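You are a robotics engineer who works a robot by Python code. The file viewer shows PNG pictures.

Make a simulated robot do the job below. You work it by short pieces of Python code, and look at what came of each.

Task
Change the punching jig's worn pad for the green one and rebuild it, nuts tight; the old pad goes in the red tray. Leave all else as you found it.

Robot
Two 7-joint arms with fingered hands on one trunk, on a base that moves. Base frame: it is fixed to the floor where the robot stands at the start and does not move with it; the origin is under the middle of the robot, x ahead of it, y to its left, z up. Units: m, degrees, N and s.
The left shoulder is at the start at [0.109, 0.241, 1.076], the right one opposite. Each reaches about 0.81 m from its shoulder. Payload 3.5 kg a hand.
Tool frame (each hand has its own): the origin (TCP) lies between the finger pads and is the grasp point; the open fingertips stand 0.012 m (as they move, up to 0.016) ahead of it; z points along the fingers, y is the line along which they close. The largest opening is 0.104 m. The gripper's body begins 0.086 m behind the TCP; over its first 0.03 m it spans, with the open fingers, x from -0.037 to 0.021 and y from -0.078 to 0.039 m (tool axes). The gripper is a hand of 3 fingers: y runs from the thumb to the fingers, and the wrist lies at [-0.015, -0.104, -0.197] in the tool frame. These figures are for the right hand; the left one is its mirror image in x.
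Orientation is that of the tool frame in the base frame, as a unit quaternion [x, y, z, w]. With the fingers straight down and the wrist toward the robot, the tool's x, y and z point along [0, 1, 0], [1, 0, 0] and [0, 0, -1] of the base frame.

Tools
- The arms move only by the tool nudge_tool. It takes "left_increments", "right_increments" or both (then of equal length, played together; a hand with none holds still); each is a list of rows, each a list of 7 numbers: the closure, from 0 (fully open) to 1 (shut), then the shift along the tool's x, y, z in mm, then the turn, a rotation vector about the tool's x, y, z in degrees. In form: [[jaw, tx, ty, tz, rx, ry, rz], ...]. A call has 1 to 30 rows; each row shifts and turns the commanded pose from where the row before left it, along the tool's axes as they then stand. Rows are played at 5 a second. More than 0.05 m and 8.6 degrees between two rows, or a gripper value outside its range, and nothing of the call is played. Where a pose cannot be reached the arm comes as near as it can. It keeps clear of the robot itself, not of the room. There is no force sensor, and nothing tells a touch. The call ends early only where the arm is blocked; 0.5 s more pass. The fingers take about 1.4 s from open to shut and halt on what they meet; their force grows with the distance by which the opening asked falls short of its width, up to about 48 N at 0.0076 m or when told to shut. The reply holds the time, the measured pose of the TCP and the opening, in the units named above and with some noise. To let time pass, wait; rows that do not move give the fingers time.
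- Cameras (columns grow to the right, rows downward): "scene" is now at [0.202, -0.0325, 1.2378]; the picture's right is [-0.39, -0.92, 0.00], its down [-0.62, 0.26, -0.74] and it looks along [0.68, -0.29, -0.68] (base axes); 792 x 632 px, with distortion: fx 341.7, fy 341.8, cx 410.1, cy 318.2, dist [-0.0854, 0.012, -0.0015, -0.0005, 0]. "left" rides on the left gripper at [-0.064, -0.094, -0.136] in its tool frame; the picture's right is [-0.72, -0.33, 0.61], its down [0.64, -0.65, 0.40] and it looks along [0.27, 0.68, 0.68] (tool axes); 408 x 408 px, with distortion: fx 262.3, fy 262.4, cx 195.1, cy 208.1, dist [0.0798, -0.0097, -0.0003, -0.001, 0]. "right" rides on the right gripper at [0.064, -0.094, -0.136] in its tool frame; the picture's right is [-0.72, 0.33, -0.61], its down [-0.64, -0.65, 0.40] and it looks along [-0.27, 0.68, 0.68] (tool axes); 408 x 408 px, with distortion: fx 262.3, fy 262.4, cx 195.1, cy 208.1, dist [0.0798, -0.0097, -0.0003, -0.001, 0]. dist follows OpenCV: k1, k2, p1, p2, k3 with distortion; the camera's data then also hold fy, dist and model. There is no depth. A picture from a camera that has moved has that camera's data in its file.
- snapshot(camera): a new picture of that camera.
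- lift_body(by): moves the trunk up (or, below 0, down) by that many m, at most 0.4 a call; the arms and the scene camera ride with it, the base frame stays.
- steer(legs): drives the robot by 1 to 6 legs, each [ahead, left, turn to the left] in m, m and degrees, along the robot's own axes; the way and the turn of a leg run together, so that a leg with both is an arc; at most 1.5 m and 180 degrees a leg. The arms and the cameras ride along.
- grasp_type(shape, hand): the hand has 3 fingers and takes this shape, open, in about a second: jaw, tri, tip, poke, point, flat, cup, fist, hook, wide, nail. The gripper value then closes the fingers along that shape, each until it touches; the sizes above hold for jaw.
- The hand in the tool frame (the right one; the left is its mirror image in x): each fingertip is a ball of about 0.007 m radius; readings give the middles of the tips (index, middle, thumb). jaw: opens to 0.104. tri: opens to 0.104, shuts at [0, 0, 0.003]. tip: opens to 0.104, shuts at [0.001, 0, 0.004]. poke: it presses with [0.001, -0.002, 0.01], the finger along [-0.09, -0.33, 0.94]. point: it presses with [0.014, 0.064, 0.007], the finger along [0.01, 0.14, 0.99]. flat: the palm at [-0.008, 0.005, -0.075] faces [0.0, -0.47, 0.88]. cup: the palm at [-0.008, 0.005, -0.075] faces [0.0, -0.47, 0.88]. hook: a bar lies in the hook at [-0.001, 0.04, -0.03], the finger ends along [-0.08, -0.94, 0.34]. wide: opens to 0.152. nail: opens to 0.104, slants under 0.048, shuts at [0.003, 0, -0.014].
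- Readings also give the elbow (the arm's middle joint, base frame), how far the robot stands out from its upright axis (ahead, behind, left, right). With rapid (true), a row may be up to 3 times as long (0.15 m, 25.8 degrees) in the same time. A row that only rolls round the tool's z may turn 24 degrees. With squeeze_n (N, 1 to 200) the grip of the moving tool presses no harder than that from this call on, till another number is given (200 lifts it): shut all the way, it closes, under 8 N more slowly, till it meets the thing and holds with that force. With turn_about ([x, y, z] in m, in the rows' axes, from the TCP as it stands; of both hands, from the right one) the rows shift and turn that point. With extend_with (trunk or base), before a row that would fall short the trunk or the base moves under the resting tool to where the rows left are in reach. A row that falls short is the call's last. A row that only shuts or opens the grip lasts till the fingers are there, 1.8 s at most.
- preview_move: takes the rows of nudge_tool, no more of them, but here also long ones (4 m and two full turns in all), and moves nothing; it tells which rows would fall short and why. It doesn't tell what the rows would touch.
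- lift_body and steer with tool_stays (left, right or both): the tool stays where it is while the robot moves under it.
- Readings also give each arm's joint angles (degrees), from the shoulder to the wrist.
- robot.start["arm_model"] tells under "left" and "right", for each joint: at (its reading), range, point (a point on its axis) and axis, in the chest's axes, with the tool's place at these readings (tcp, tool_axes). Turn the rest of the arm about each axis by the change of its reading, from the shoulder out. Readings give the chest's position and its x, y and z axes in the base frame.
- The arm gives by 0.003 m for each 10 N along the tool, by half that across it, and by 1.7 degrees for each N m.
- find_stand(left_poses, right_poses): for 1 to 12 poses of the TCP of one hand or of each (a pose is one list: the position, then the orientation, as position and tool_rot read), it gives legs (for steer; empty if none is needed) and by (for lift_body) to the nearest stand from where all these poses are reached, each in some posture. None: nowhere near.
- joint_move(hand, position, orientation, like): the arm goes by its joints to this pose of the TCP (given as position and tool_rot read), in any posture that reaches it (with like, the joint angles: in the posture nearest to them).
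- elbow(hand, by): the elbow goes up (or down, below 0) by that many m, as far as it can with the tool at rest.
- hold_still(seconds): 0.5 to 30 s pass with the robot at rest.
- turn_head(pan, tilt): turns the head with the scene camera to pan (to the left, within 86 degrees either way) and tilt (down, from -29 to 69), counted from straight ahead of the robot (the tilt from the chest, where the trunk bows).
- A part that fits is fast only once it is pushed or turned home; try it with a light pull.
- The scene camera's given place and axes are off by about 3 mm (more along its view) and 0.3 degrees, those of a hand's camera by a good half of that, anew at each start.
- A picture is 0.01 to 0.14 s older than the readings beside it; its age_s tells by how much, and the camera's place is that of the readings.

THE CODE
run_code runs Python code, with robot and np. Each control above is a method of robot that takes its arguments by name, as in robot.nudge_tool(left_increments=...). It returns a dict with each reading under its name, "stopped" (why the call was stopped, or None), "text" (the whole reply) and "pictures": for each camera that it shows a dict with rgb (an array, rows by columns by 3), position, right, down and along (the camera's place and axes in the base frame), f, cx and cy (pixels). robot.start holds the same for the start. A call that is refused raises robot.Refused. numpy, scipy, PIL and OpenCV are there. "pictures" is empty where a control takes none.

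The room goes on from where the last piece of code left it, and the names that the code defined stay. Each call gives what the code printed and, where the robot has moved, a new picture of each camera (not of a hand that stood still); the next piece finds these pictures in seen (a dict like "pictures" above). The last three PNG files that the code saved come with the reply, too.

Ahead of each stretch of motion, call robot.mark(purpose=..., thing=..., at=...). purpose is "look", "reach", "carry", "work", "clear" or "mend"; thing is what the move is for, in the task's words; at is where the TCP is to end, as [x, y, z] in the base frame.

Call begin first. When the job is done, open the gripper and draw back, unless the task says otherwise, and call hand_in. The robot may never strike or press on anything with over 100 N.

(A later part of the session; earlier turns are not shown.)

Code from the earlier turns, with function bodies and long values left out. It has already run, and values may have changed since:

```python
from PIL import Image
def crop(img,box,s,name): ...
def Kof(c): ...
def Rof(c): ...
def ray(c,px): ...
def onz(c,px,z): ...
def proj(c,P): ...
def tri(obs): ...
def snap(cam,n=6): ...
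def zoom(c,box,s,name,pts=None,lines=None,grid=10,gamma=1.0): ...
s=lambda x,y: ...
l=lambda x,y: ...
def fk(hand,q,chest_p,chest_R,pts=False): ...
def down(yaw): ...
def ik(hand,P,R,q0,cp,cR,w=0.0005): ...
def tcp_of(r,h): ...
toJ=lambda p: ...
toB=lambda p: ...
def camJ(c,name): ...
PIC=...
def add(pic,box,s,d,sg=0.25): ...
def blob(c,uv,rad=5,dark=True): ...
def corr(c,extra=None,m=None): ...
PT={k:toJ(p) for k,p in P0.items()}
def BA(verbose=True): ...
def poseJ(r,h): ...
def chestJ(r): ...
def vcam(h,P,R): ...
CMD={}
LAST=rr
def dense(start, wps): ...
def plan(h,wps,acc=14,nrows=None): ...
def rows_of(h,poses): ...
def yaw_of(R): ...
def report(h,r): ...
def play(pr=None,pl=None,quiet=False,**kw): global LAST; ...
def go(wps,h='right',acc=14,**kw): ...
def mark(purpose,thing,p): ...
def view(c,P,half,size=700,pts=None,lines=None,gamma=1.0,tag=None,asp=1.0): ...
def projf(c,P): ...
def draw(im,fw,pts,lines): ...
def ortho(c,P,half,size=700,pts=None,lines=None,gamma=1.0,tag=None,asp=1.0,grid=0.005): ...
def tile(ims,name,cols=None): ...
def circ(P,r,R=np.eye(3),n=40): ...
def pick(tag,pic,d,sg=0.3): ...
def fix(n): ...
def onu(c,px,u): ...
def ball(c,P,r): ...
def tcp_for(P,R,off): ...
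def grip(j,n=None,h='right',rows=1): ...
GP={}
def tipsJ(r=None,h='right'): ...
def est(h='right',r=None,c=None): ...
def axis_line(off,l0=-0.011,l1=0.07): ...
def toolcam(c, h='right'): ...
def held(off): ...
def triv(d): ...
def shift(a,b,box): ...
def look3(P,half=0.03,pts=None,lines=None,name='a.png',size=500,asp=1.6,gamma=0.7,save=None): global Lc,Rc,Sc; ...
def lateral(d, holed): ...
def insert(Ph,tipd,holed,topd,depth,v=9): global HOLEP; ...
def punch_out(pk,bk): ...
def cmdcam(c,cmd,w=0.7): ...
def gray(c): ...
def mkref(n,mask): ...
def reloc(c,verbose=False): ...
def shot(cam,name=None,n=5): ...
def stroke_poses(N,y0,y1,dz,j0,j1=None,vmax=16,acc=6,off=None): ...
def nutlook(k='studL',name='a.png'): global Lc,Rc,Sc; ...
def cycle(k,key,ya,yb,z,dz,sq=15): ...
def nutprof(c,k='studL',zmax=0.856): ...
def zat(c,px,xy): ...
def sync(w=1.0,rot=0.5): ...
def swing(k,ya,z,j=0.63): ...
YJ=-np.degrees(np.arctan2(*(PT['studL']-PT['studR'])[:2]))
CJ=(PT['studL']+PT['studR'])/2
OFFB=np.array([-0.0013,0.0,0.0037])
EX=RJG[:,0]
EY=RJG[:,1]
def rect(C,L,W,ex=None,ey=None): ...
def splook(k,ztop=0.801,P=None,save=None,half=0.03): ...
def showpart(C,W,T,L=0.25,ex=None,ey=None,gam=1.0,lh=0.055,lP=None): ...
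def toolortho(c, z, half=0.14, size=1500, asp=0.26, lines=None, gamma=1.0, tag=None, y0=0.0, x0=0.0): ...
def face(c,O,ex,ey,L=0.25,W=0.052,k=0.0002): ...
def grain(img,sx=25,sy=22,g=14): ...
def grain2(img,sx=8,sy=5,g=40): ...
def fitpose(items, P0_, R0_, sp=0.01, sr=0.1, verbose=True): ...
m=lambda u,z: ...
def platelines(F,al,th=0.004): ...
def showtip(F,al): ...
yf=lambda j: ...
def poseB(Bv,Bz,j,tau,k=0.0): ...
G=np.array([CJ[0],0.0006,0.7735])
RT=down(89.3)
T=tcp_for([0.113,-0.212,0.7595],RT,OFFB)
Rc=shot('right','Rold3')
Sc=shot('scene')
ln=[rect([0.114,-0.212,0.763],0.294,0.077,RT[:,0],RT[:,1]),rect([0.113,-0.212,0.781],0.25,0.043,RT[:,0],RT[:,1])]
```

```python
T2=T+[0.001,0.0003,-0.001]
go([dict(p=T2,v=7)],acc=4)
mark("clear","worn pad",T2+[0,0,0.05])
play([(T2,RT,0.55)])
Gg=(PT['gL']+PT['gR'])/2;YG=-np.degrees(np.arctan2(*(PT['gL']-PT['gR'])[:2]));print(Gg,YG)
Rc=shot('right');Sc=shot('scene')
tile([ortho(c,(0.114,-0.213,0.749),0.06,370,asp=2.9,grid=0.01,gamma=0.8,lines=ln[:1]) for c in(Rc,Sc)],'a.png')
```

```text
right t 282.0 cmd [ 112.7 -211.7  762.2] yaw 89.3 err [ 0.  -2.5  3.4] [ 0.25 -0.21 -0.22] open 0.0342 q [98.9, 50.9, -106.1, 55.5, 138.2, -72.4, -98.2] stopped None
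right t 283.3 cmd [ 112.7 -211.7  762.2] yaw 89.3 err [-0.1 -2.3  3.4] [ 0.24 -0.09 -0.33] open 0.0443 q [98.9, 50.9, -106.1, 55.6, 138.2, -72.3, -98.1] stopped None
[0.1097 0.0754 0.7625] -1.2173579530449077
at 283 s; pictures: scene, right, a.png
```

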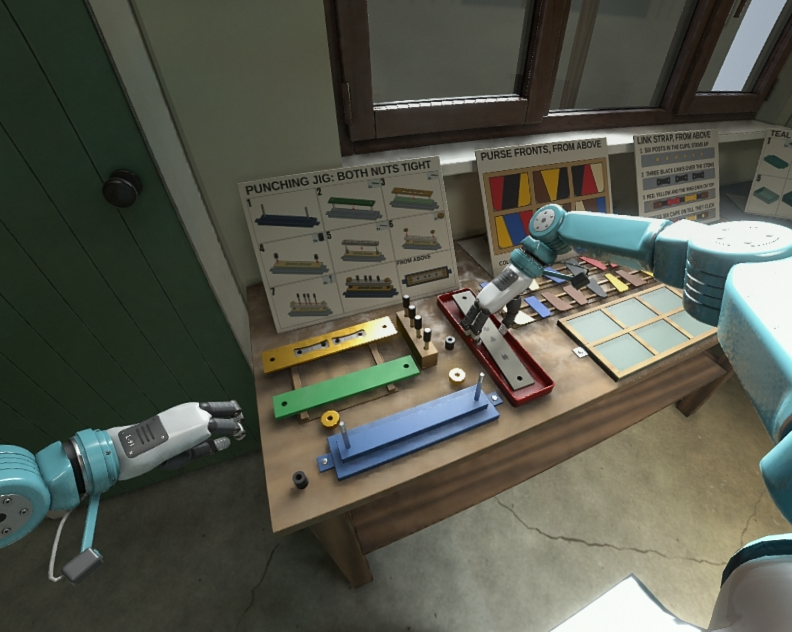

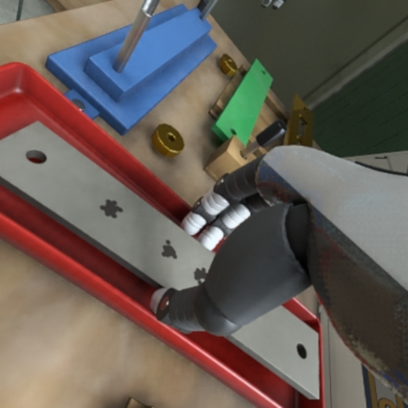

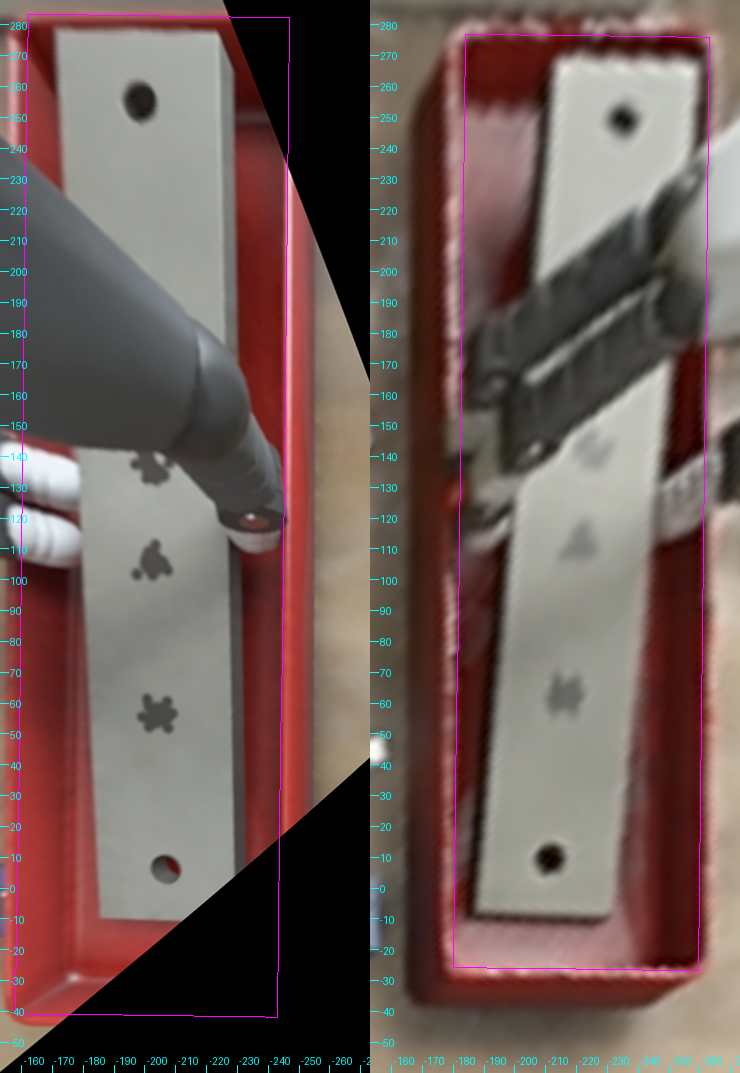

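```python
P=CMD['right'][0].copy()
play([(P+[0,-0.001,0.005],RT,0.515),(P+[0,-0.001,0.009],RT,0.48),(P+[0,-0.001,0.014],RT,0.47)])
Rc=shot('right');Sc=shot('scene');print(LAST['right_fingertips'])
tile([ortho(c,(0.114,-0.213,0.749),0.06,370,asp=2.9,grid=0.01,gamma=0.8,lines=ln[:1]) for c in(Rc,Sc)],'a.png')
```

```text
right t 285.2 cmd [ 112.7 -212.7  776.2] yaw 89.3 err [ 0.2 -2.1  0.9] [-0.12  0.1  -0.1 ] open 0.0528 q [100.5, 51.7, -105.8, 57.1, 137.1, -73.2, -96.4] stopped None
[[0.0061, 0.0341, 0.0038], [-0.0115, 0.0333, 0.0042], [-0.0002, -0.0354, 0.0033]]
at 285 s; pictures: scene, right, a.png
```

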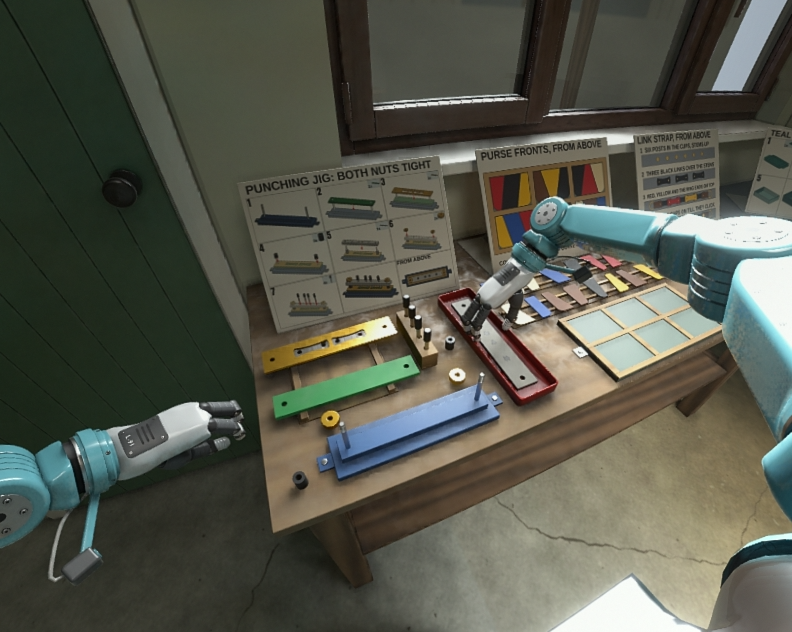

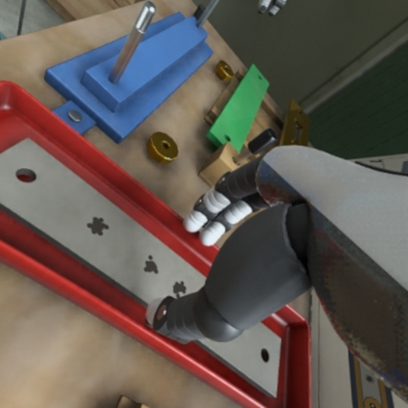

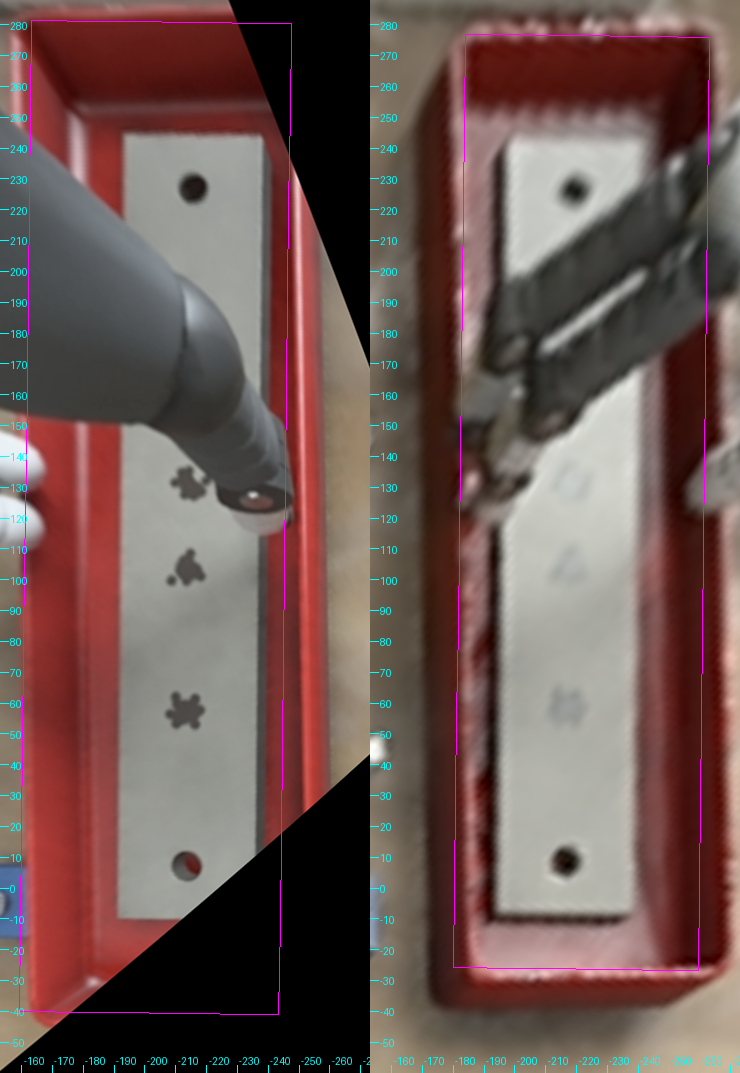

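```python
P=CMD['right'][0].copy()
G=tcp_for([Gg[0],Gg[1],0.7588],down(YG),OFFB)
mark("reach","green pad",G)
go([dict(p=P+[0,0,0.09],v=30,r=0.04),dict(p=G+[0,0,0.10],R=down(YG),jaw=0.47,r=0.045),dict(p=G+[0,0,0.015],v=18)])
Rc=shot('right','R22');Lc=shot('left','L22');Sc=shot('scene','S22');print(LAST['right_fingertips']);est(c=Rc['raw'])
eg=down(YG)
showpart(Gg,0.043,0.0065,ex=eg[:,0],ey=eg[:,1],lh=0.06,gam=0.9)
```

```text
right t 289.9 cmd [109.7  76.7 777.5] yaw -1.2 err [0.7 1.  0.7] [0.06 0.25 0.07] open 0.0538 q [112.8, 20.7, -120.2, 104.2, 50.0, -63.2, 101.9] stopped None
[[0.0061, 0.0341, 0.0038], [-0.0115, 0.0333, 0.0042], [-0.0002, -0.0354, 0.0033]]
read [0.7 1.  0.7] fk [0.2 0.4 1.9] cam [0.4 0.4 2.1] [0.   0.34 0.03]
at 290 s; pictures: scene, right, a.png, b.png
```

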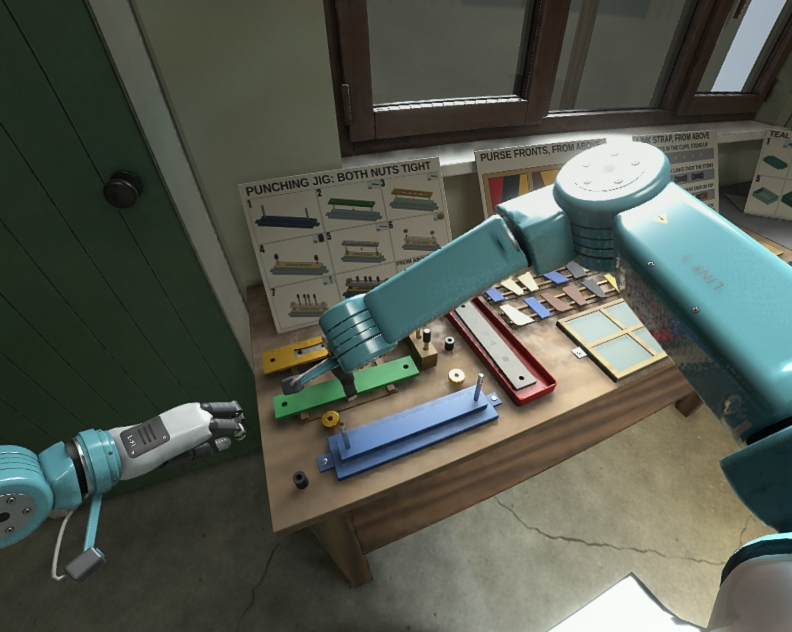

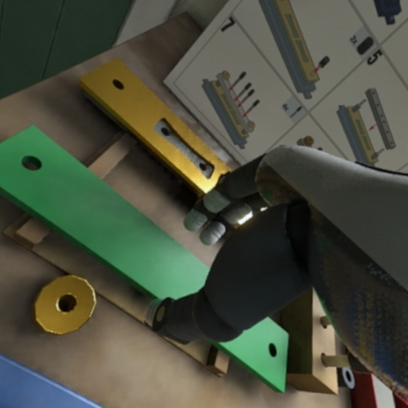

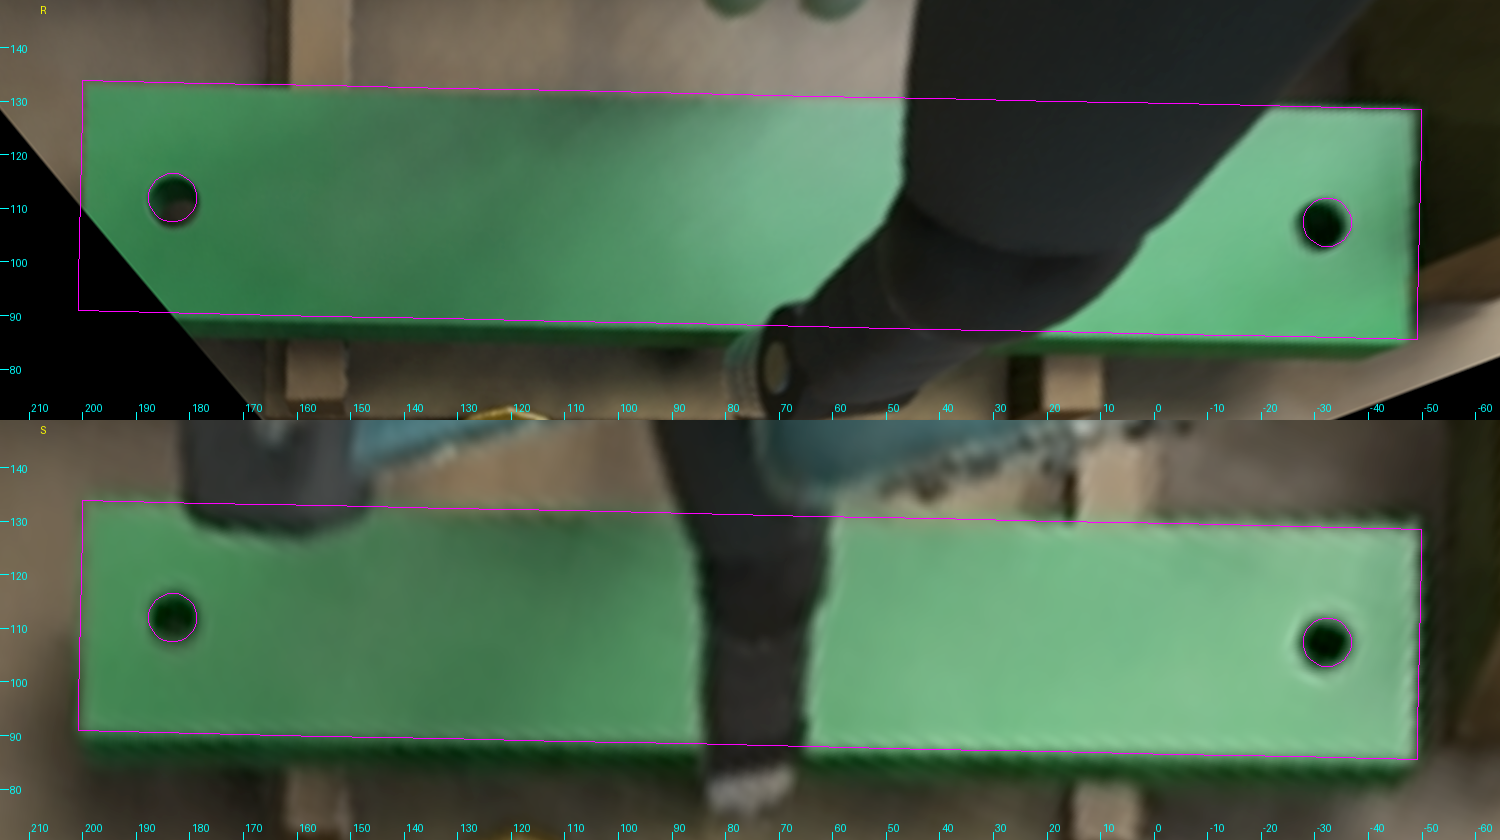

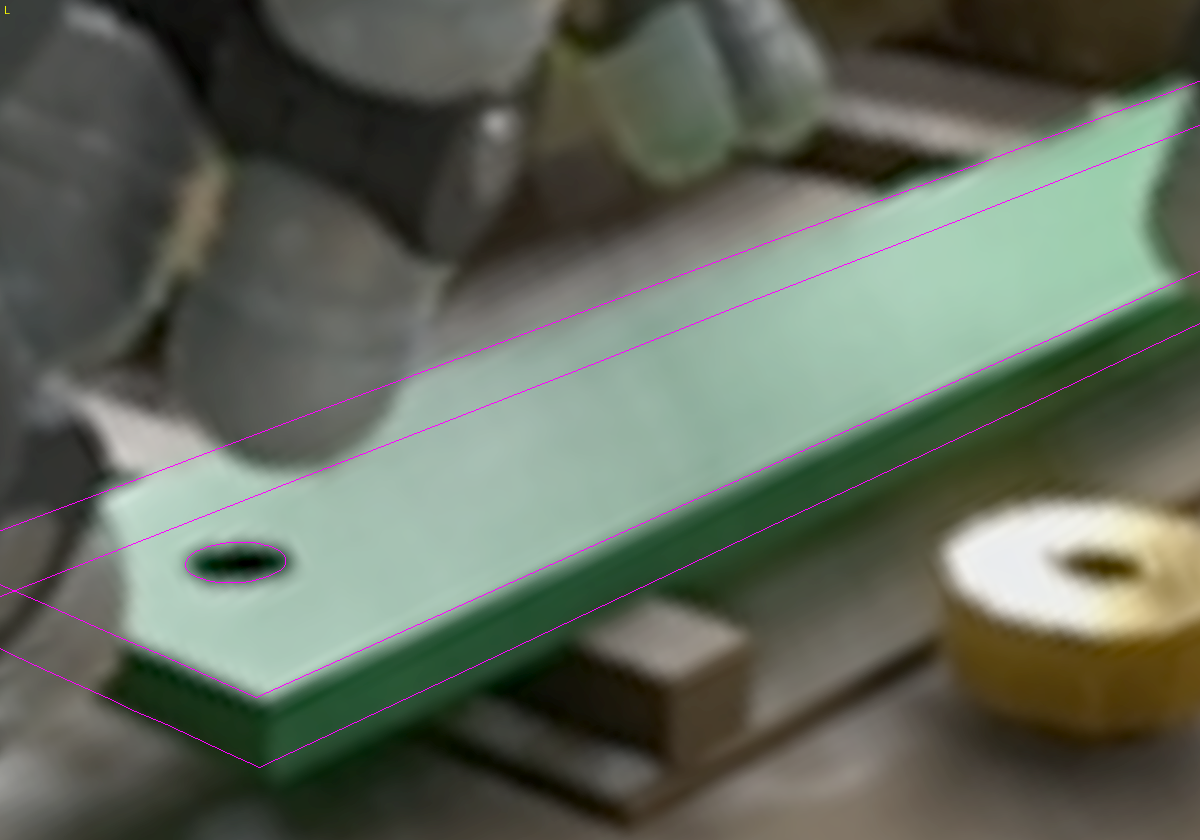

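```python
Rc=shot('right');Lc=shot('left');Sc=shot('scene')
exg=np.array([-np.sin(np.radians(YG)),np.cos(np.radians(YG)),0]);eyg=np.array([exg[1],-exg[0],0])
print(Gg,YG,G,EX,EY)
showpart(Gg,0.043,0.0065,ex=exg,ey=eyg,lP=Gg+[0,0.03,0.01],lh=0.08)
tile([Image.fromarray(Sc['rgb']),Image.fromarray(Rc['rgb']).resize((632,632))],'c.png')
est(c=Rc['raw'])
print(np.round(tipsJ(),4))
```

```text
[0.1097 0.0754 0.7625] -1.2173579530449077 [0.1097 0.0767 0.7625] [0.0128 0.9999 0.    ] [ 0.9999 -0.0128  0.    ]
read [0.7 1.  0.7] fk [0.2 0.4 1.9] cam [0.4 0.4 2.1] [0.   0.34 0.03]
[[0.144  0.0821 0.7737]
 [0.1428 0.0645 0.7733]
 [0.0743 0.0773 0.7742]]
at 290 s; pictures: a.png, b.png, c.png
```

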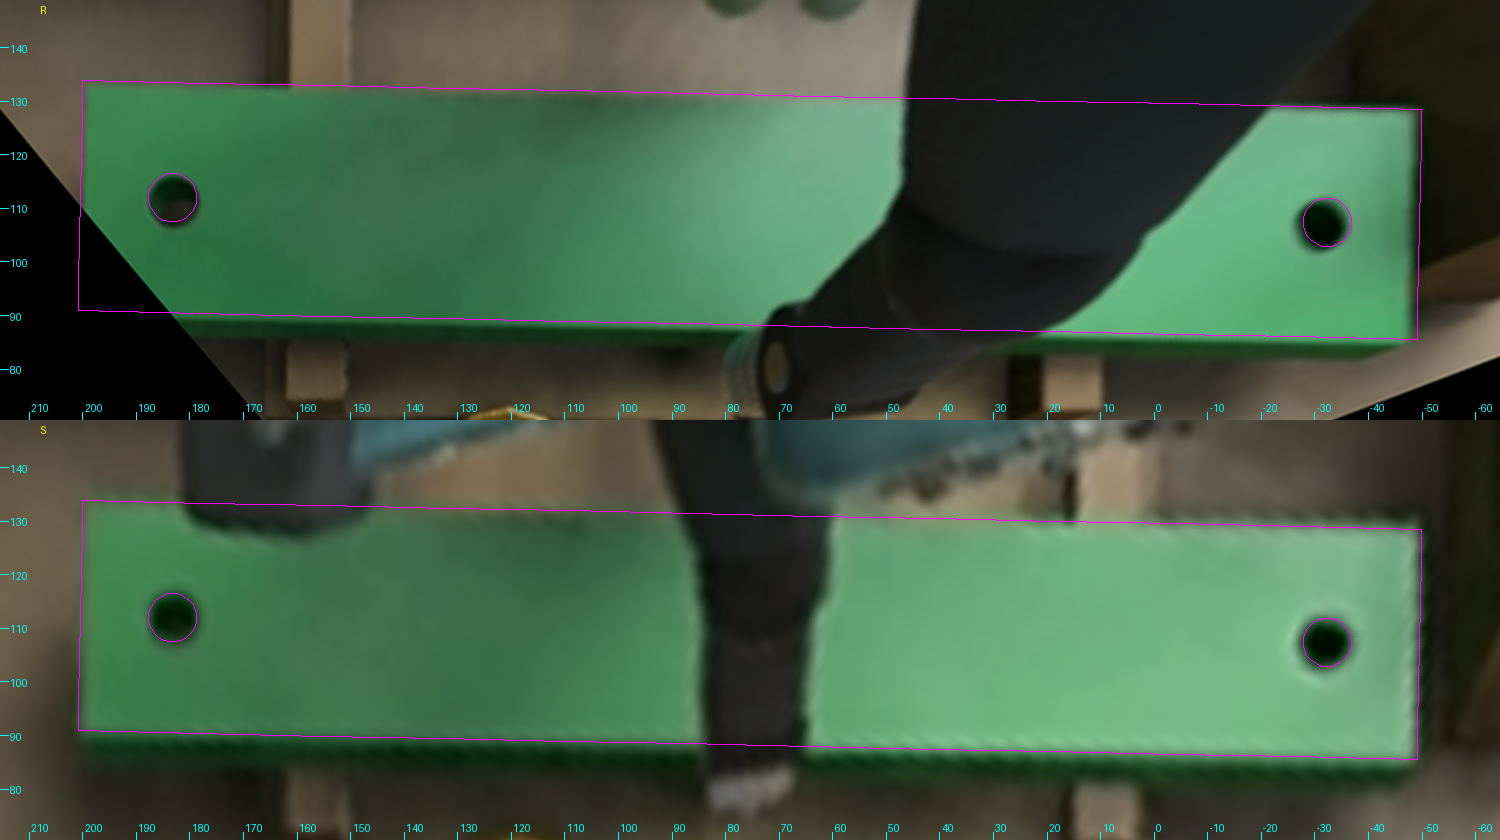

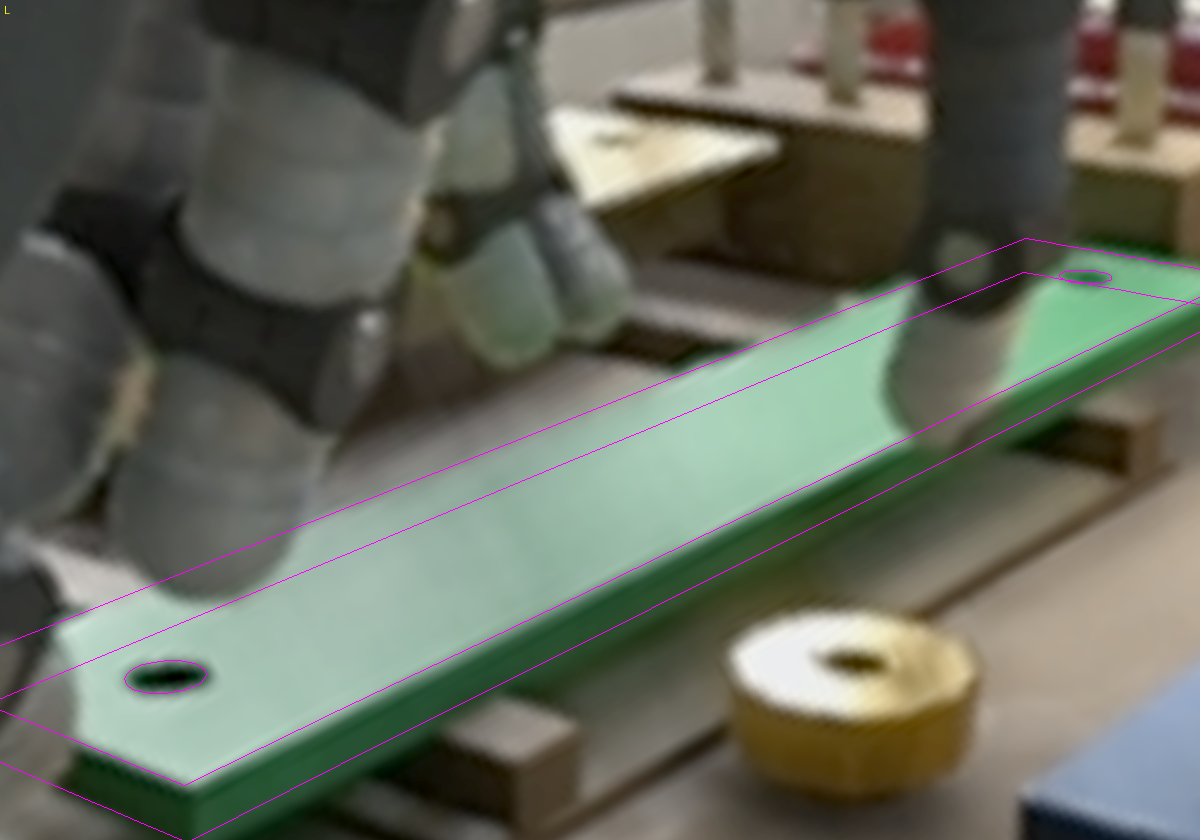

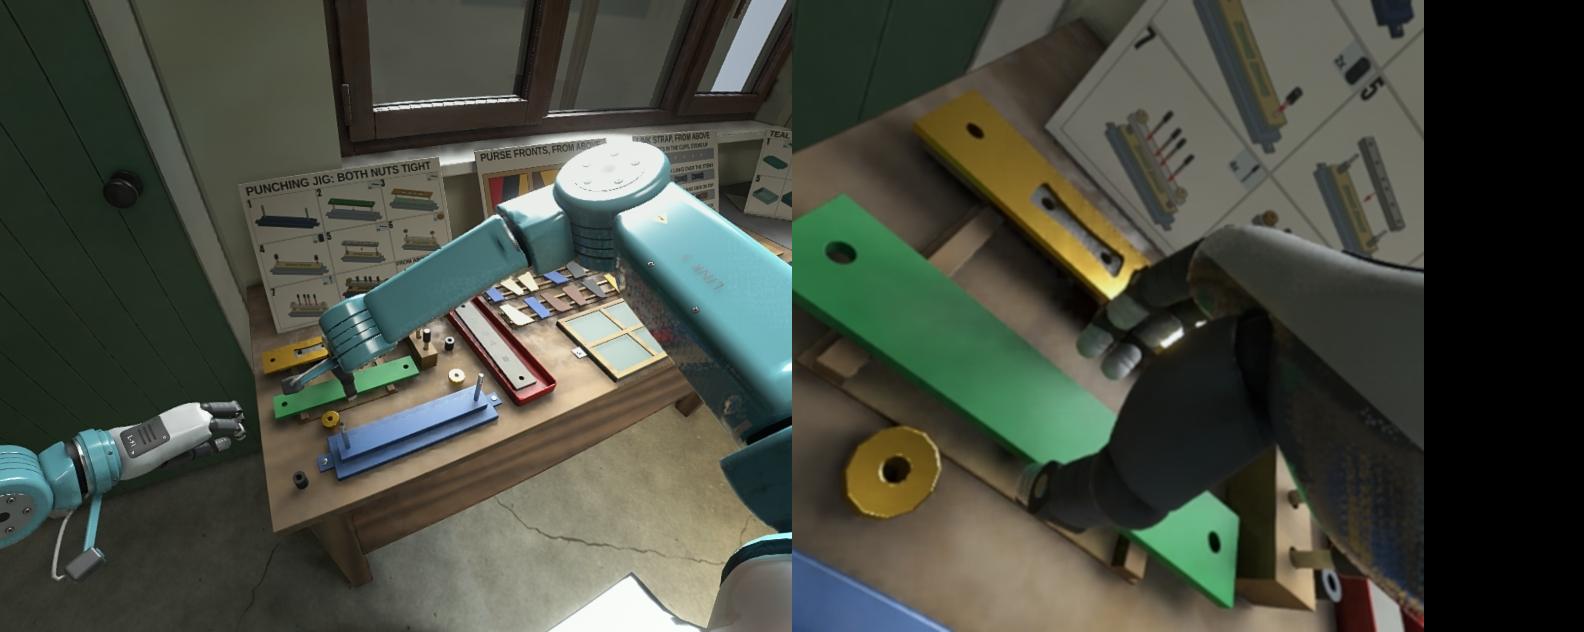

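```python
P=np.array([0.1099,0.0763,0.7610])
mark('reach','green pad',P)
go([dict(p=P,jaw=0.49,v=10)],acc=6)
est(c=shot('right')['raw'])
print(np.round(tipsJ(),4))
Rc=shot('right','Rg0');Lc=shot('left');Sc=shot('scene')
t=tipsJ()
view(Lc,Gg+[0,0,0.002],0.05,1200,lines=[rect(Gg,0.25,0.043,exg,eyg),rect(Gg-[0,0,0.007],0.25,0.043,exg,eyg)]+[ball(Lc,p,0.007) for p in t],asp=0.6,gamma=0.7,tag='L').save('b.png')
```

```text
right t 291.8 cmd [109.9  76.3 761. ] yaw -1.2 err [-0.1 -0.5 -0.2] [0.06 0.25 0.07] open 0.0527 q [112.2, 20.1, -121.9, 103.7, 48.3, -62.1, 103.7] stopped None
read [-0.1 -0.5 -0.2] fk [ 0.4 -0.6  0.2] cam [ 0.5 -0.3  1.8] [0.14 0.28 0.12]
[[0.1434 0.0811 0.7569]
 [0.143  0.0641 0.7568]
 [0.0745 0.0769 0.7577]]
at 292 s; pictures: scene, right, b.png
```

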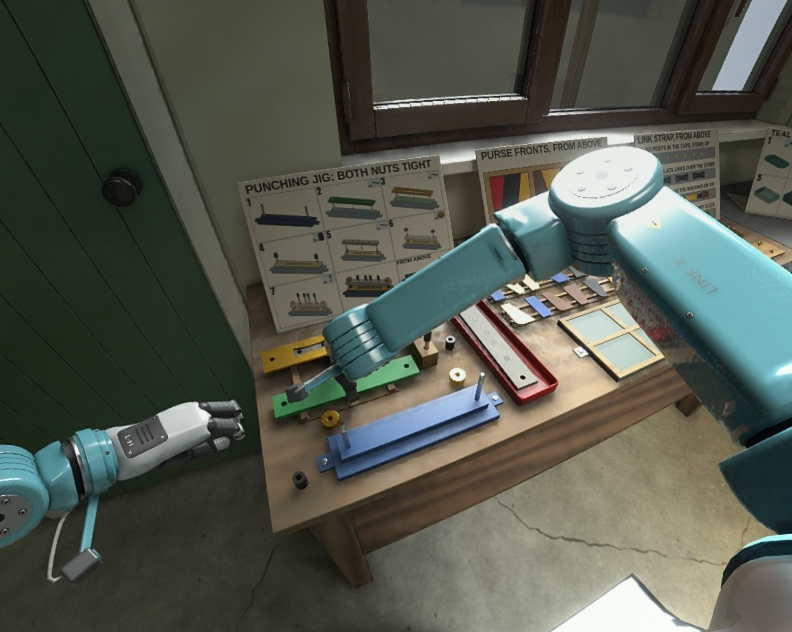

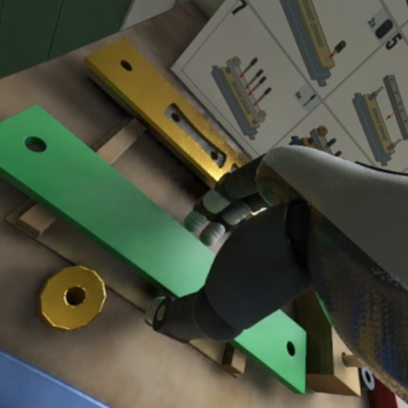

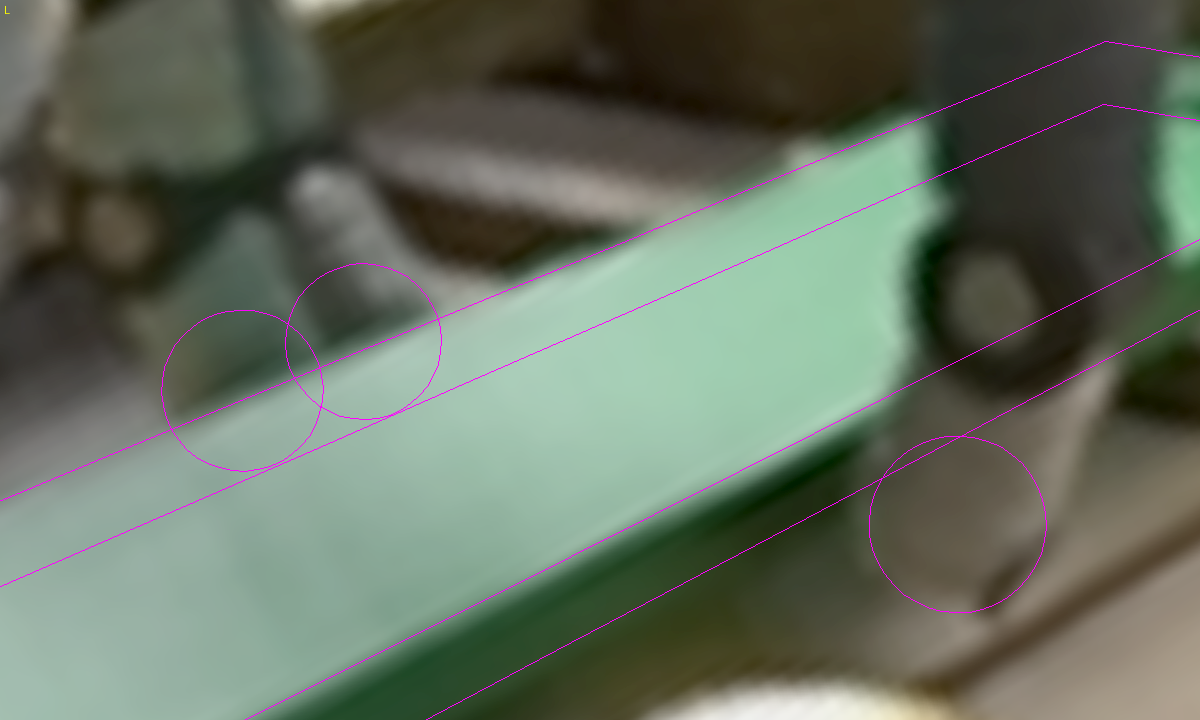

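```python
grip(1.0,25,rows=3)
Rc=shot('right','Rg1');est(c=Rc['raw'])
print(np.round(tipsJ(),4))
Lc=shot('left');Sc=shot('scene')
showpart(Gg,0.043,0.0065,ex=exg,ey=eyg,lP=Gg+[0,0.03,0.0],lh=0.07)
```

```text
right t 293.4 cmd [109.9  76.3 761. ] yaw -1.2 err [-0.  -0.5 -0.3] [0.06 0.25 0.07] open 0.0362 q [112.2, 20.1, -121.9, 103.7, 48.4, -62.1, 103.7] stopped None
tips [[0.0064, 0.0261, 0.0035], [-0.0111, 0.0259, 0.0036], [-0.0004, -0.0269, 0.0032]]
read [-0.  -0.5 -0.3] fk [ 0.1 -0.6  0. ] cam [ 0.6 -0.3  1.8] [0.15 0.3  0.07]
[[0.1361 0.0821 0.7575]
 [0.1356 0.0647 0.7574]
 [0.083  0.0765 0.7578]]
at 293 s; pictures: scene, right, a.png, b.png
```

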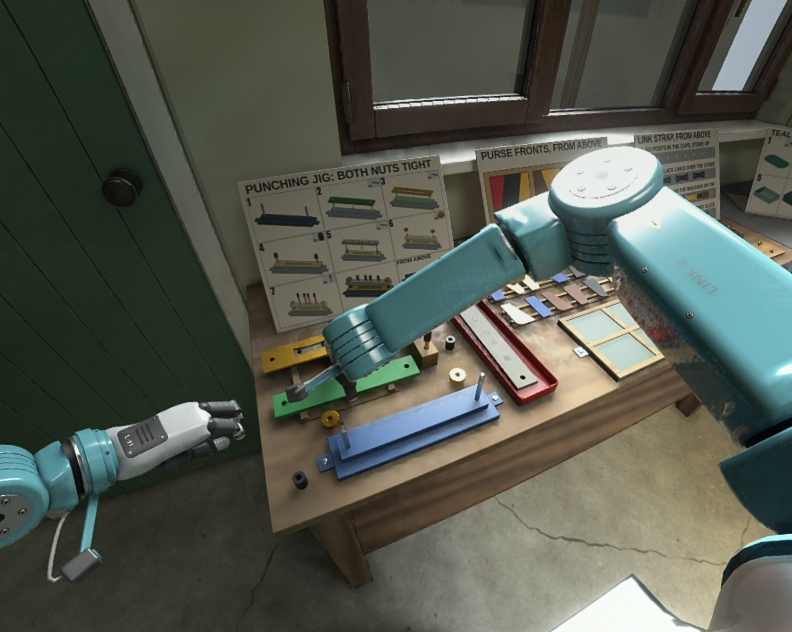

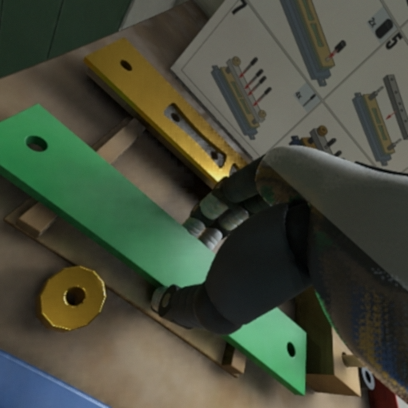

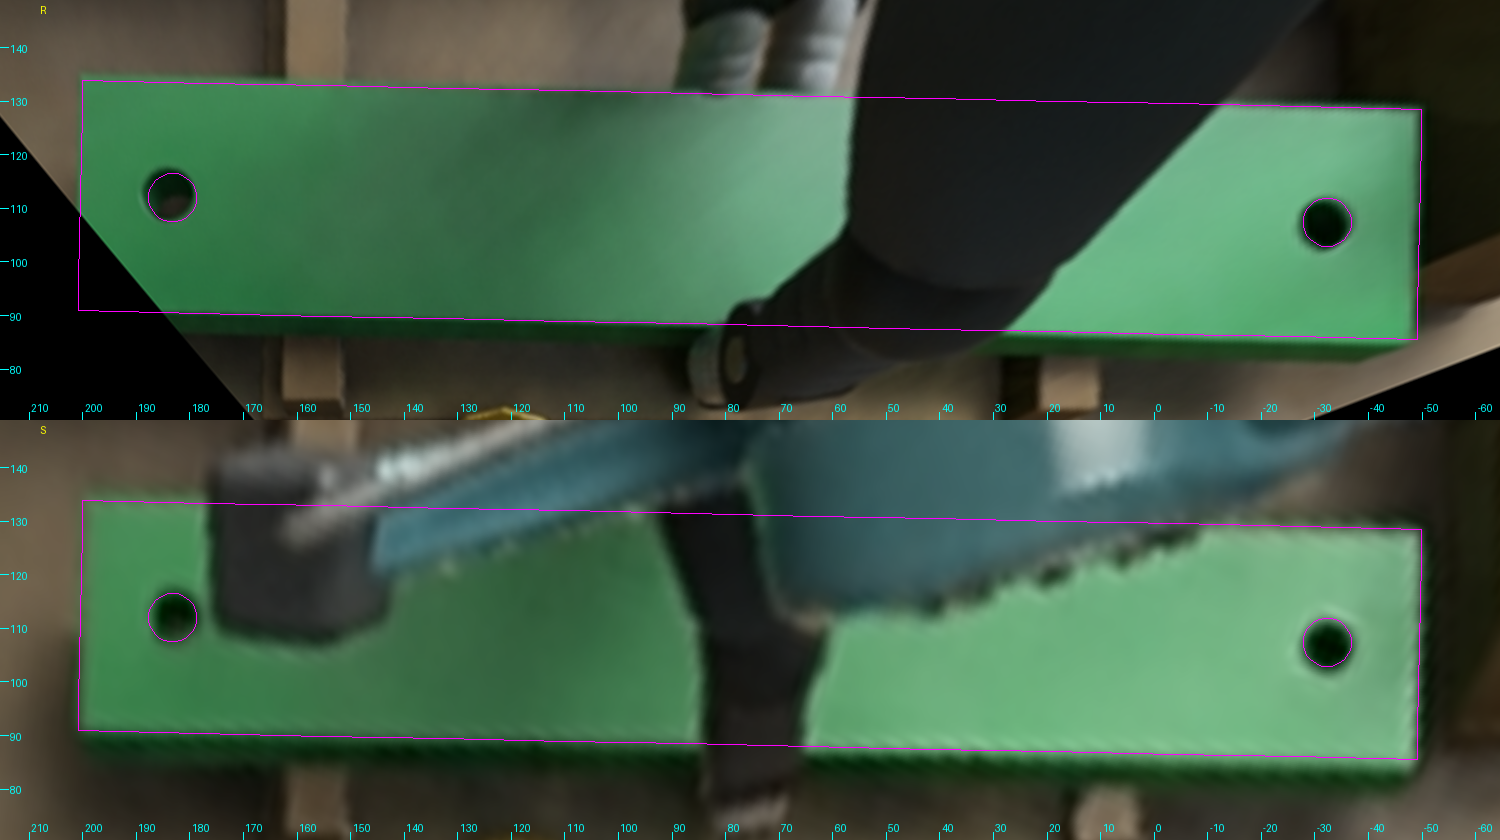

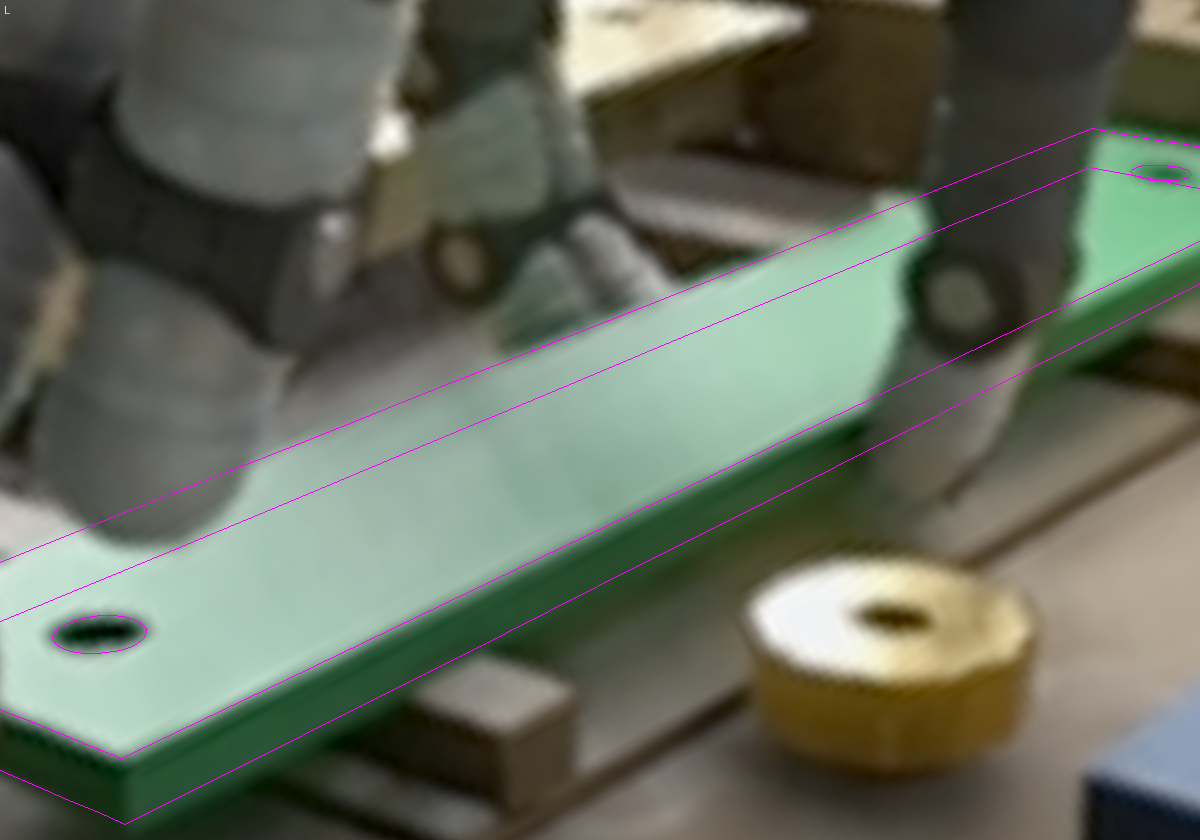

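```python
GP['green']=list(CMD['right'])
P0g=CMD['right'][0].copy();R0g=CMD['right'][1].copy()
offG=R0g.T@(Gg-P0g);print('pad top centre in tool',offG)
Tg=tcp_for(np.r_[CJ[:2],0.7745],down(YJ),offG)
mark('carry','green pad',Tg)
go([dict(p=P0g+[0,0,0.05],v=16)],acc=6)
Rc=shot('right','Rg2');est(c=Rc['raw']);print(LAST['right_fingertips'])
Lc=shot('left');Sc=shot('scene')
showpart(Gg+[0,0,0.05],0.043,0.0065,ex=exg,ey=eyg,lP=Gg+[0,0.03,0.05],lh=0.08)
for n in('Rg1','Rg2'):
    print(n,blob(PIC[n],(37,144),9),blob(PIC[n],(291,349),6))
```

```text
pad top centre in tool [-0.0009 -0.0002 -0.0015]
right t 294.9 cmd [109.9  76.3 811. ] yaw -1.2 err [ 1.2 -0.8  1.1] [-0.1   0.23  0.07] open 0.036 q [117.9, 21.9, -119.2, 106.5, 55.0, -64.0, 99.9] stopped None
read [ 1.2 -0.8  1.1] fk [ 0.7 -1.7 -0.4] cam [ 0.1 -0.3  0.2] [0.12 0.37 0.01]
[[0.0059, 0.0243, 0.0045], [-0.0111, 0.0259, 0.0036], [-0.0004, -0.0269, 0.0032]]
Rg1 [ 37.1909 143.4006] [290.7548 349.4274]
Rg2 [ 36.96  144.039] [292.0002 348.3861]
at 295 s; pictures: scene, right, a.png, b.png
```

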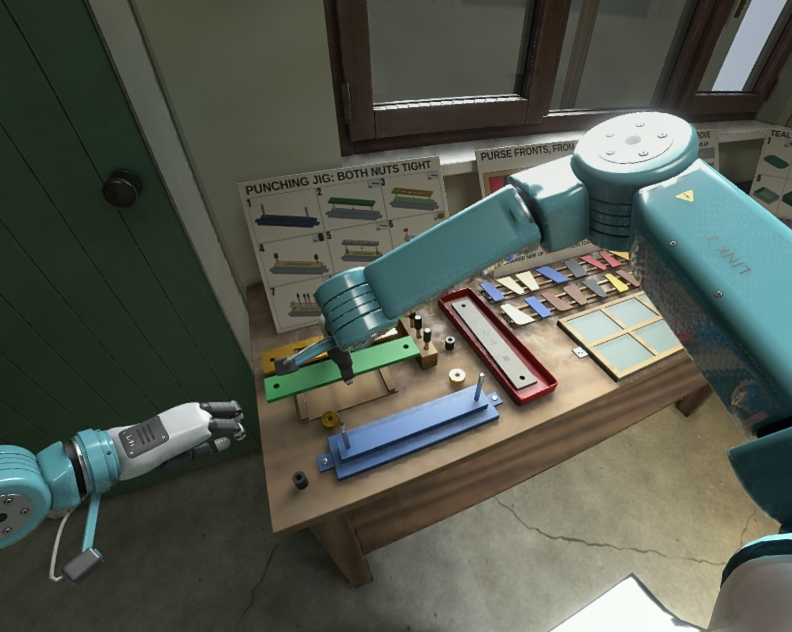

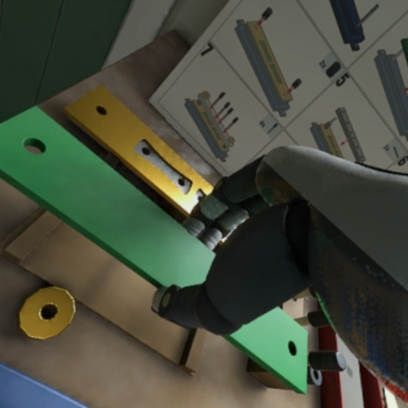

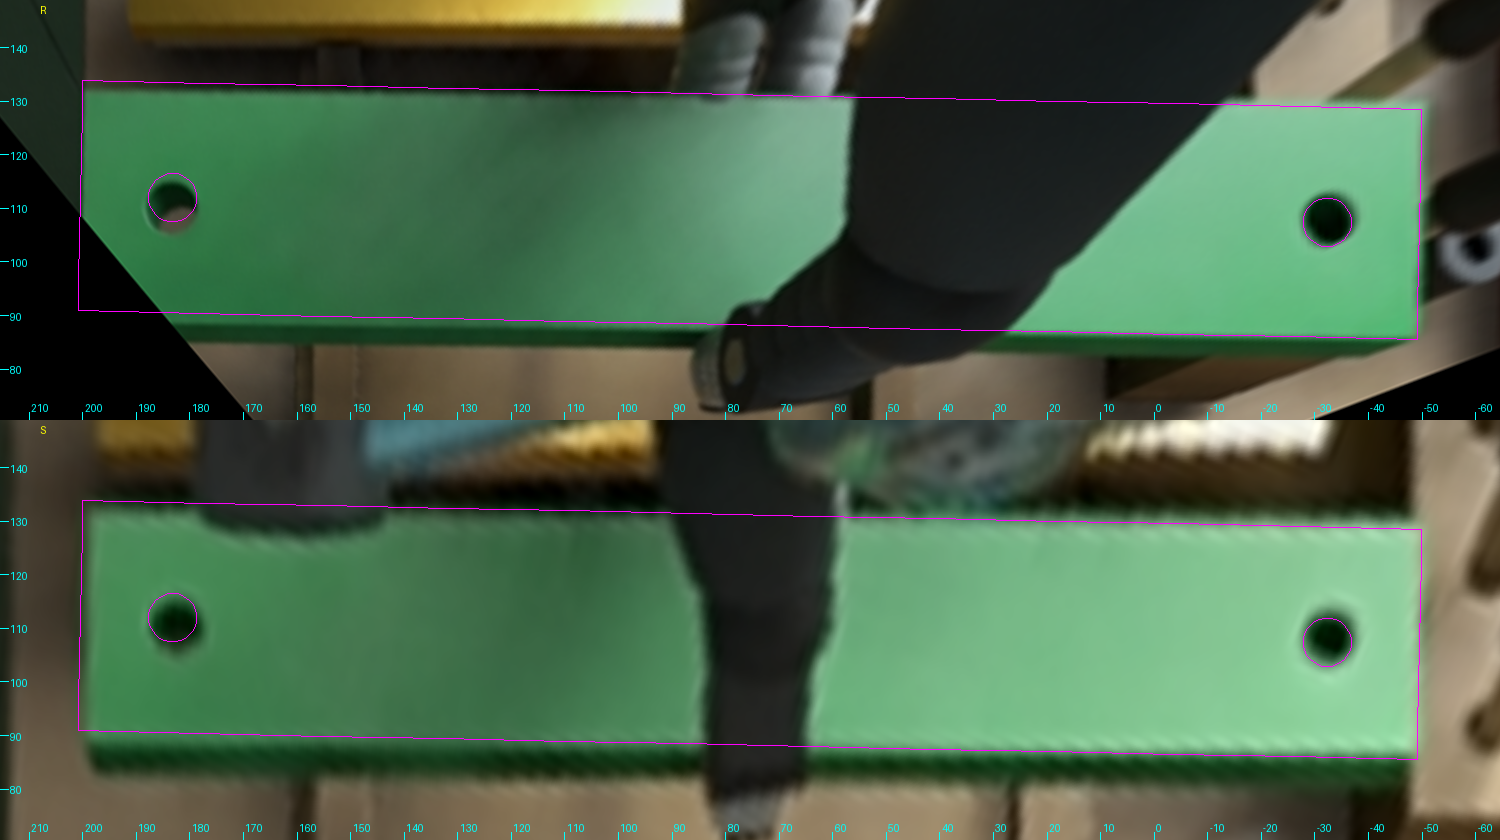

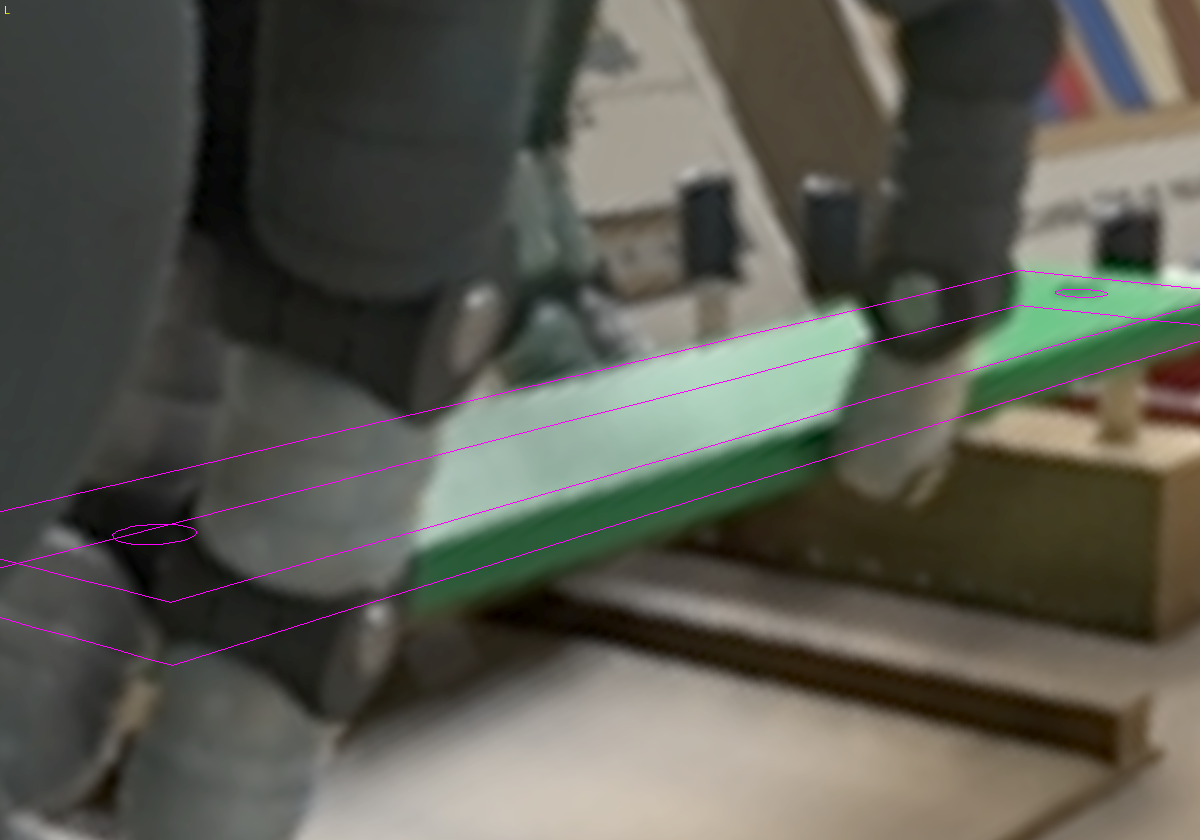

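```python
Rg=down(-1.3)
Th=tcp_for(np.r_[CJ[:2],0.848],Rg,offG)
P=CMD['right'][0]
go([dict(p=np.r_[P[:2],0.852],v=20,r=0.012),dict(p=Th+[0,0,0.006],R=Rg,v=24,r=0.005),dict(p=Th,v=8)],acc=6)
Rc=shot('right','Rg3');est(c=Rc['raw']);print(LAST['right_fingertips'])
Lc=shot('left');Sc=shot('scene')
Cg=np.r_[CJ[:2],0.848]
showpart(Cg,0.043,0.0065,lP=Cg+[0,0.06,-0.01],lh=0.06)
print(blob(PIC['Rg3'],(37,144),9),blob(PIC['Rg3'],(291,349),6))
```

```text
right t 297.8 cmd [ -4.3  -0.5 846.5] yaw -1.3 err [ 0.7 -0.5 -1.1] [-0.03  0.32  0.15] open 0.0344 q [126.5, 41.2, -121.8, 139.3, 50.2, -74.4, 108.2] stopped None
read [ 0.7 -0.5 -1.1] fk [ 1.2 -0.3  0.3] cam [ 1.2 -0.2  0.2] [0.05 0.25 0.07]
[[0.0071, 0.0248, 0.004], [-0.0111, 0.0259, 0.0036], [0.0012, -0.0276, 0.003]]
[ 35.0969 145.2894] [291.5377 348.546 ]
at 298 s; pictures: scene, right, a.png, b.png
```

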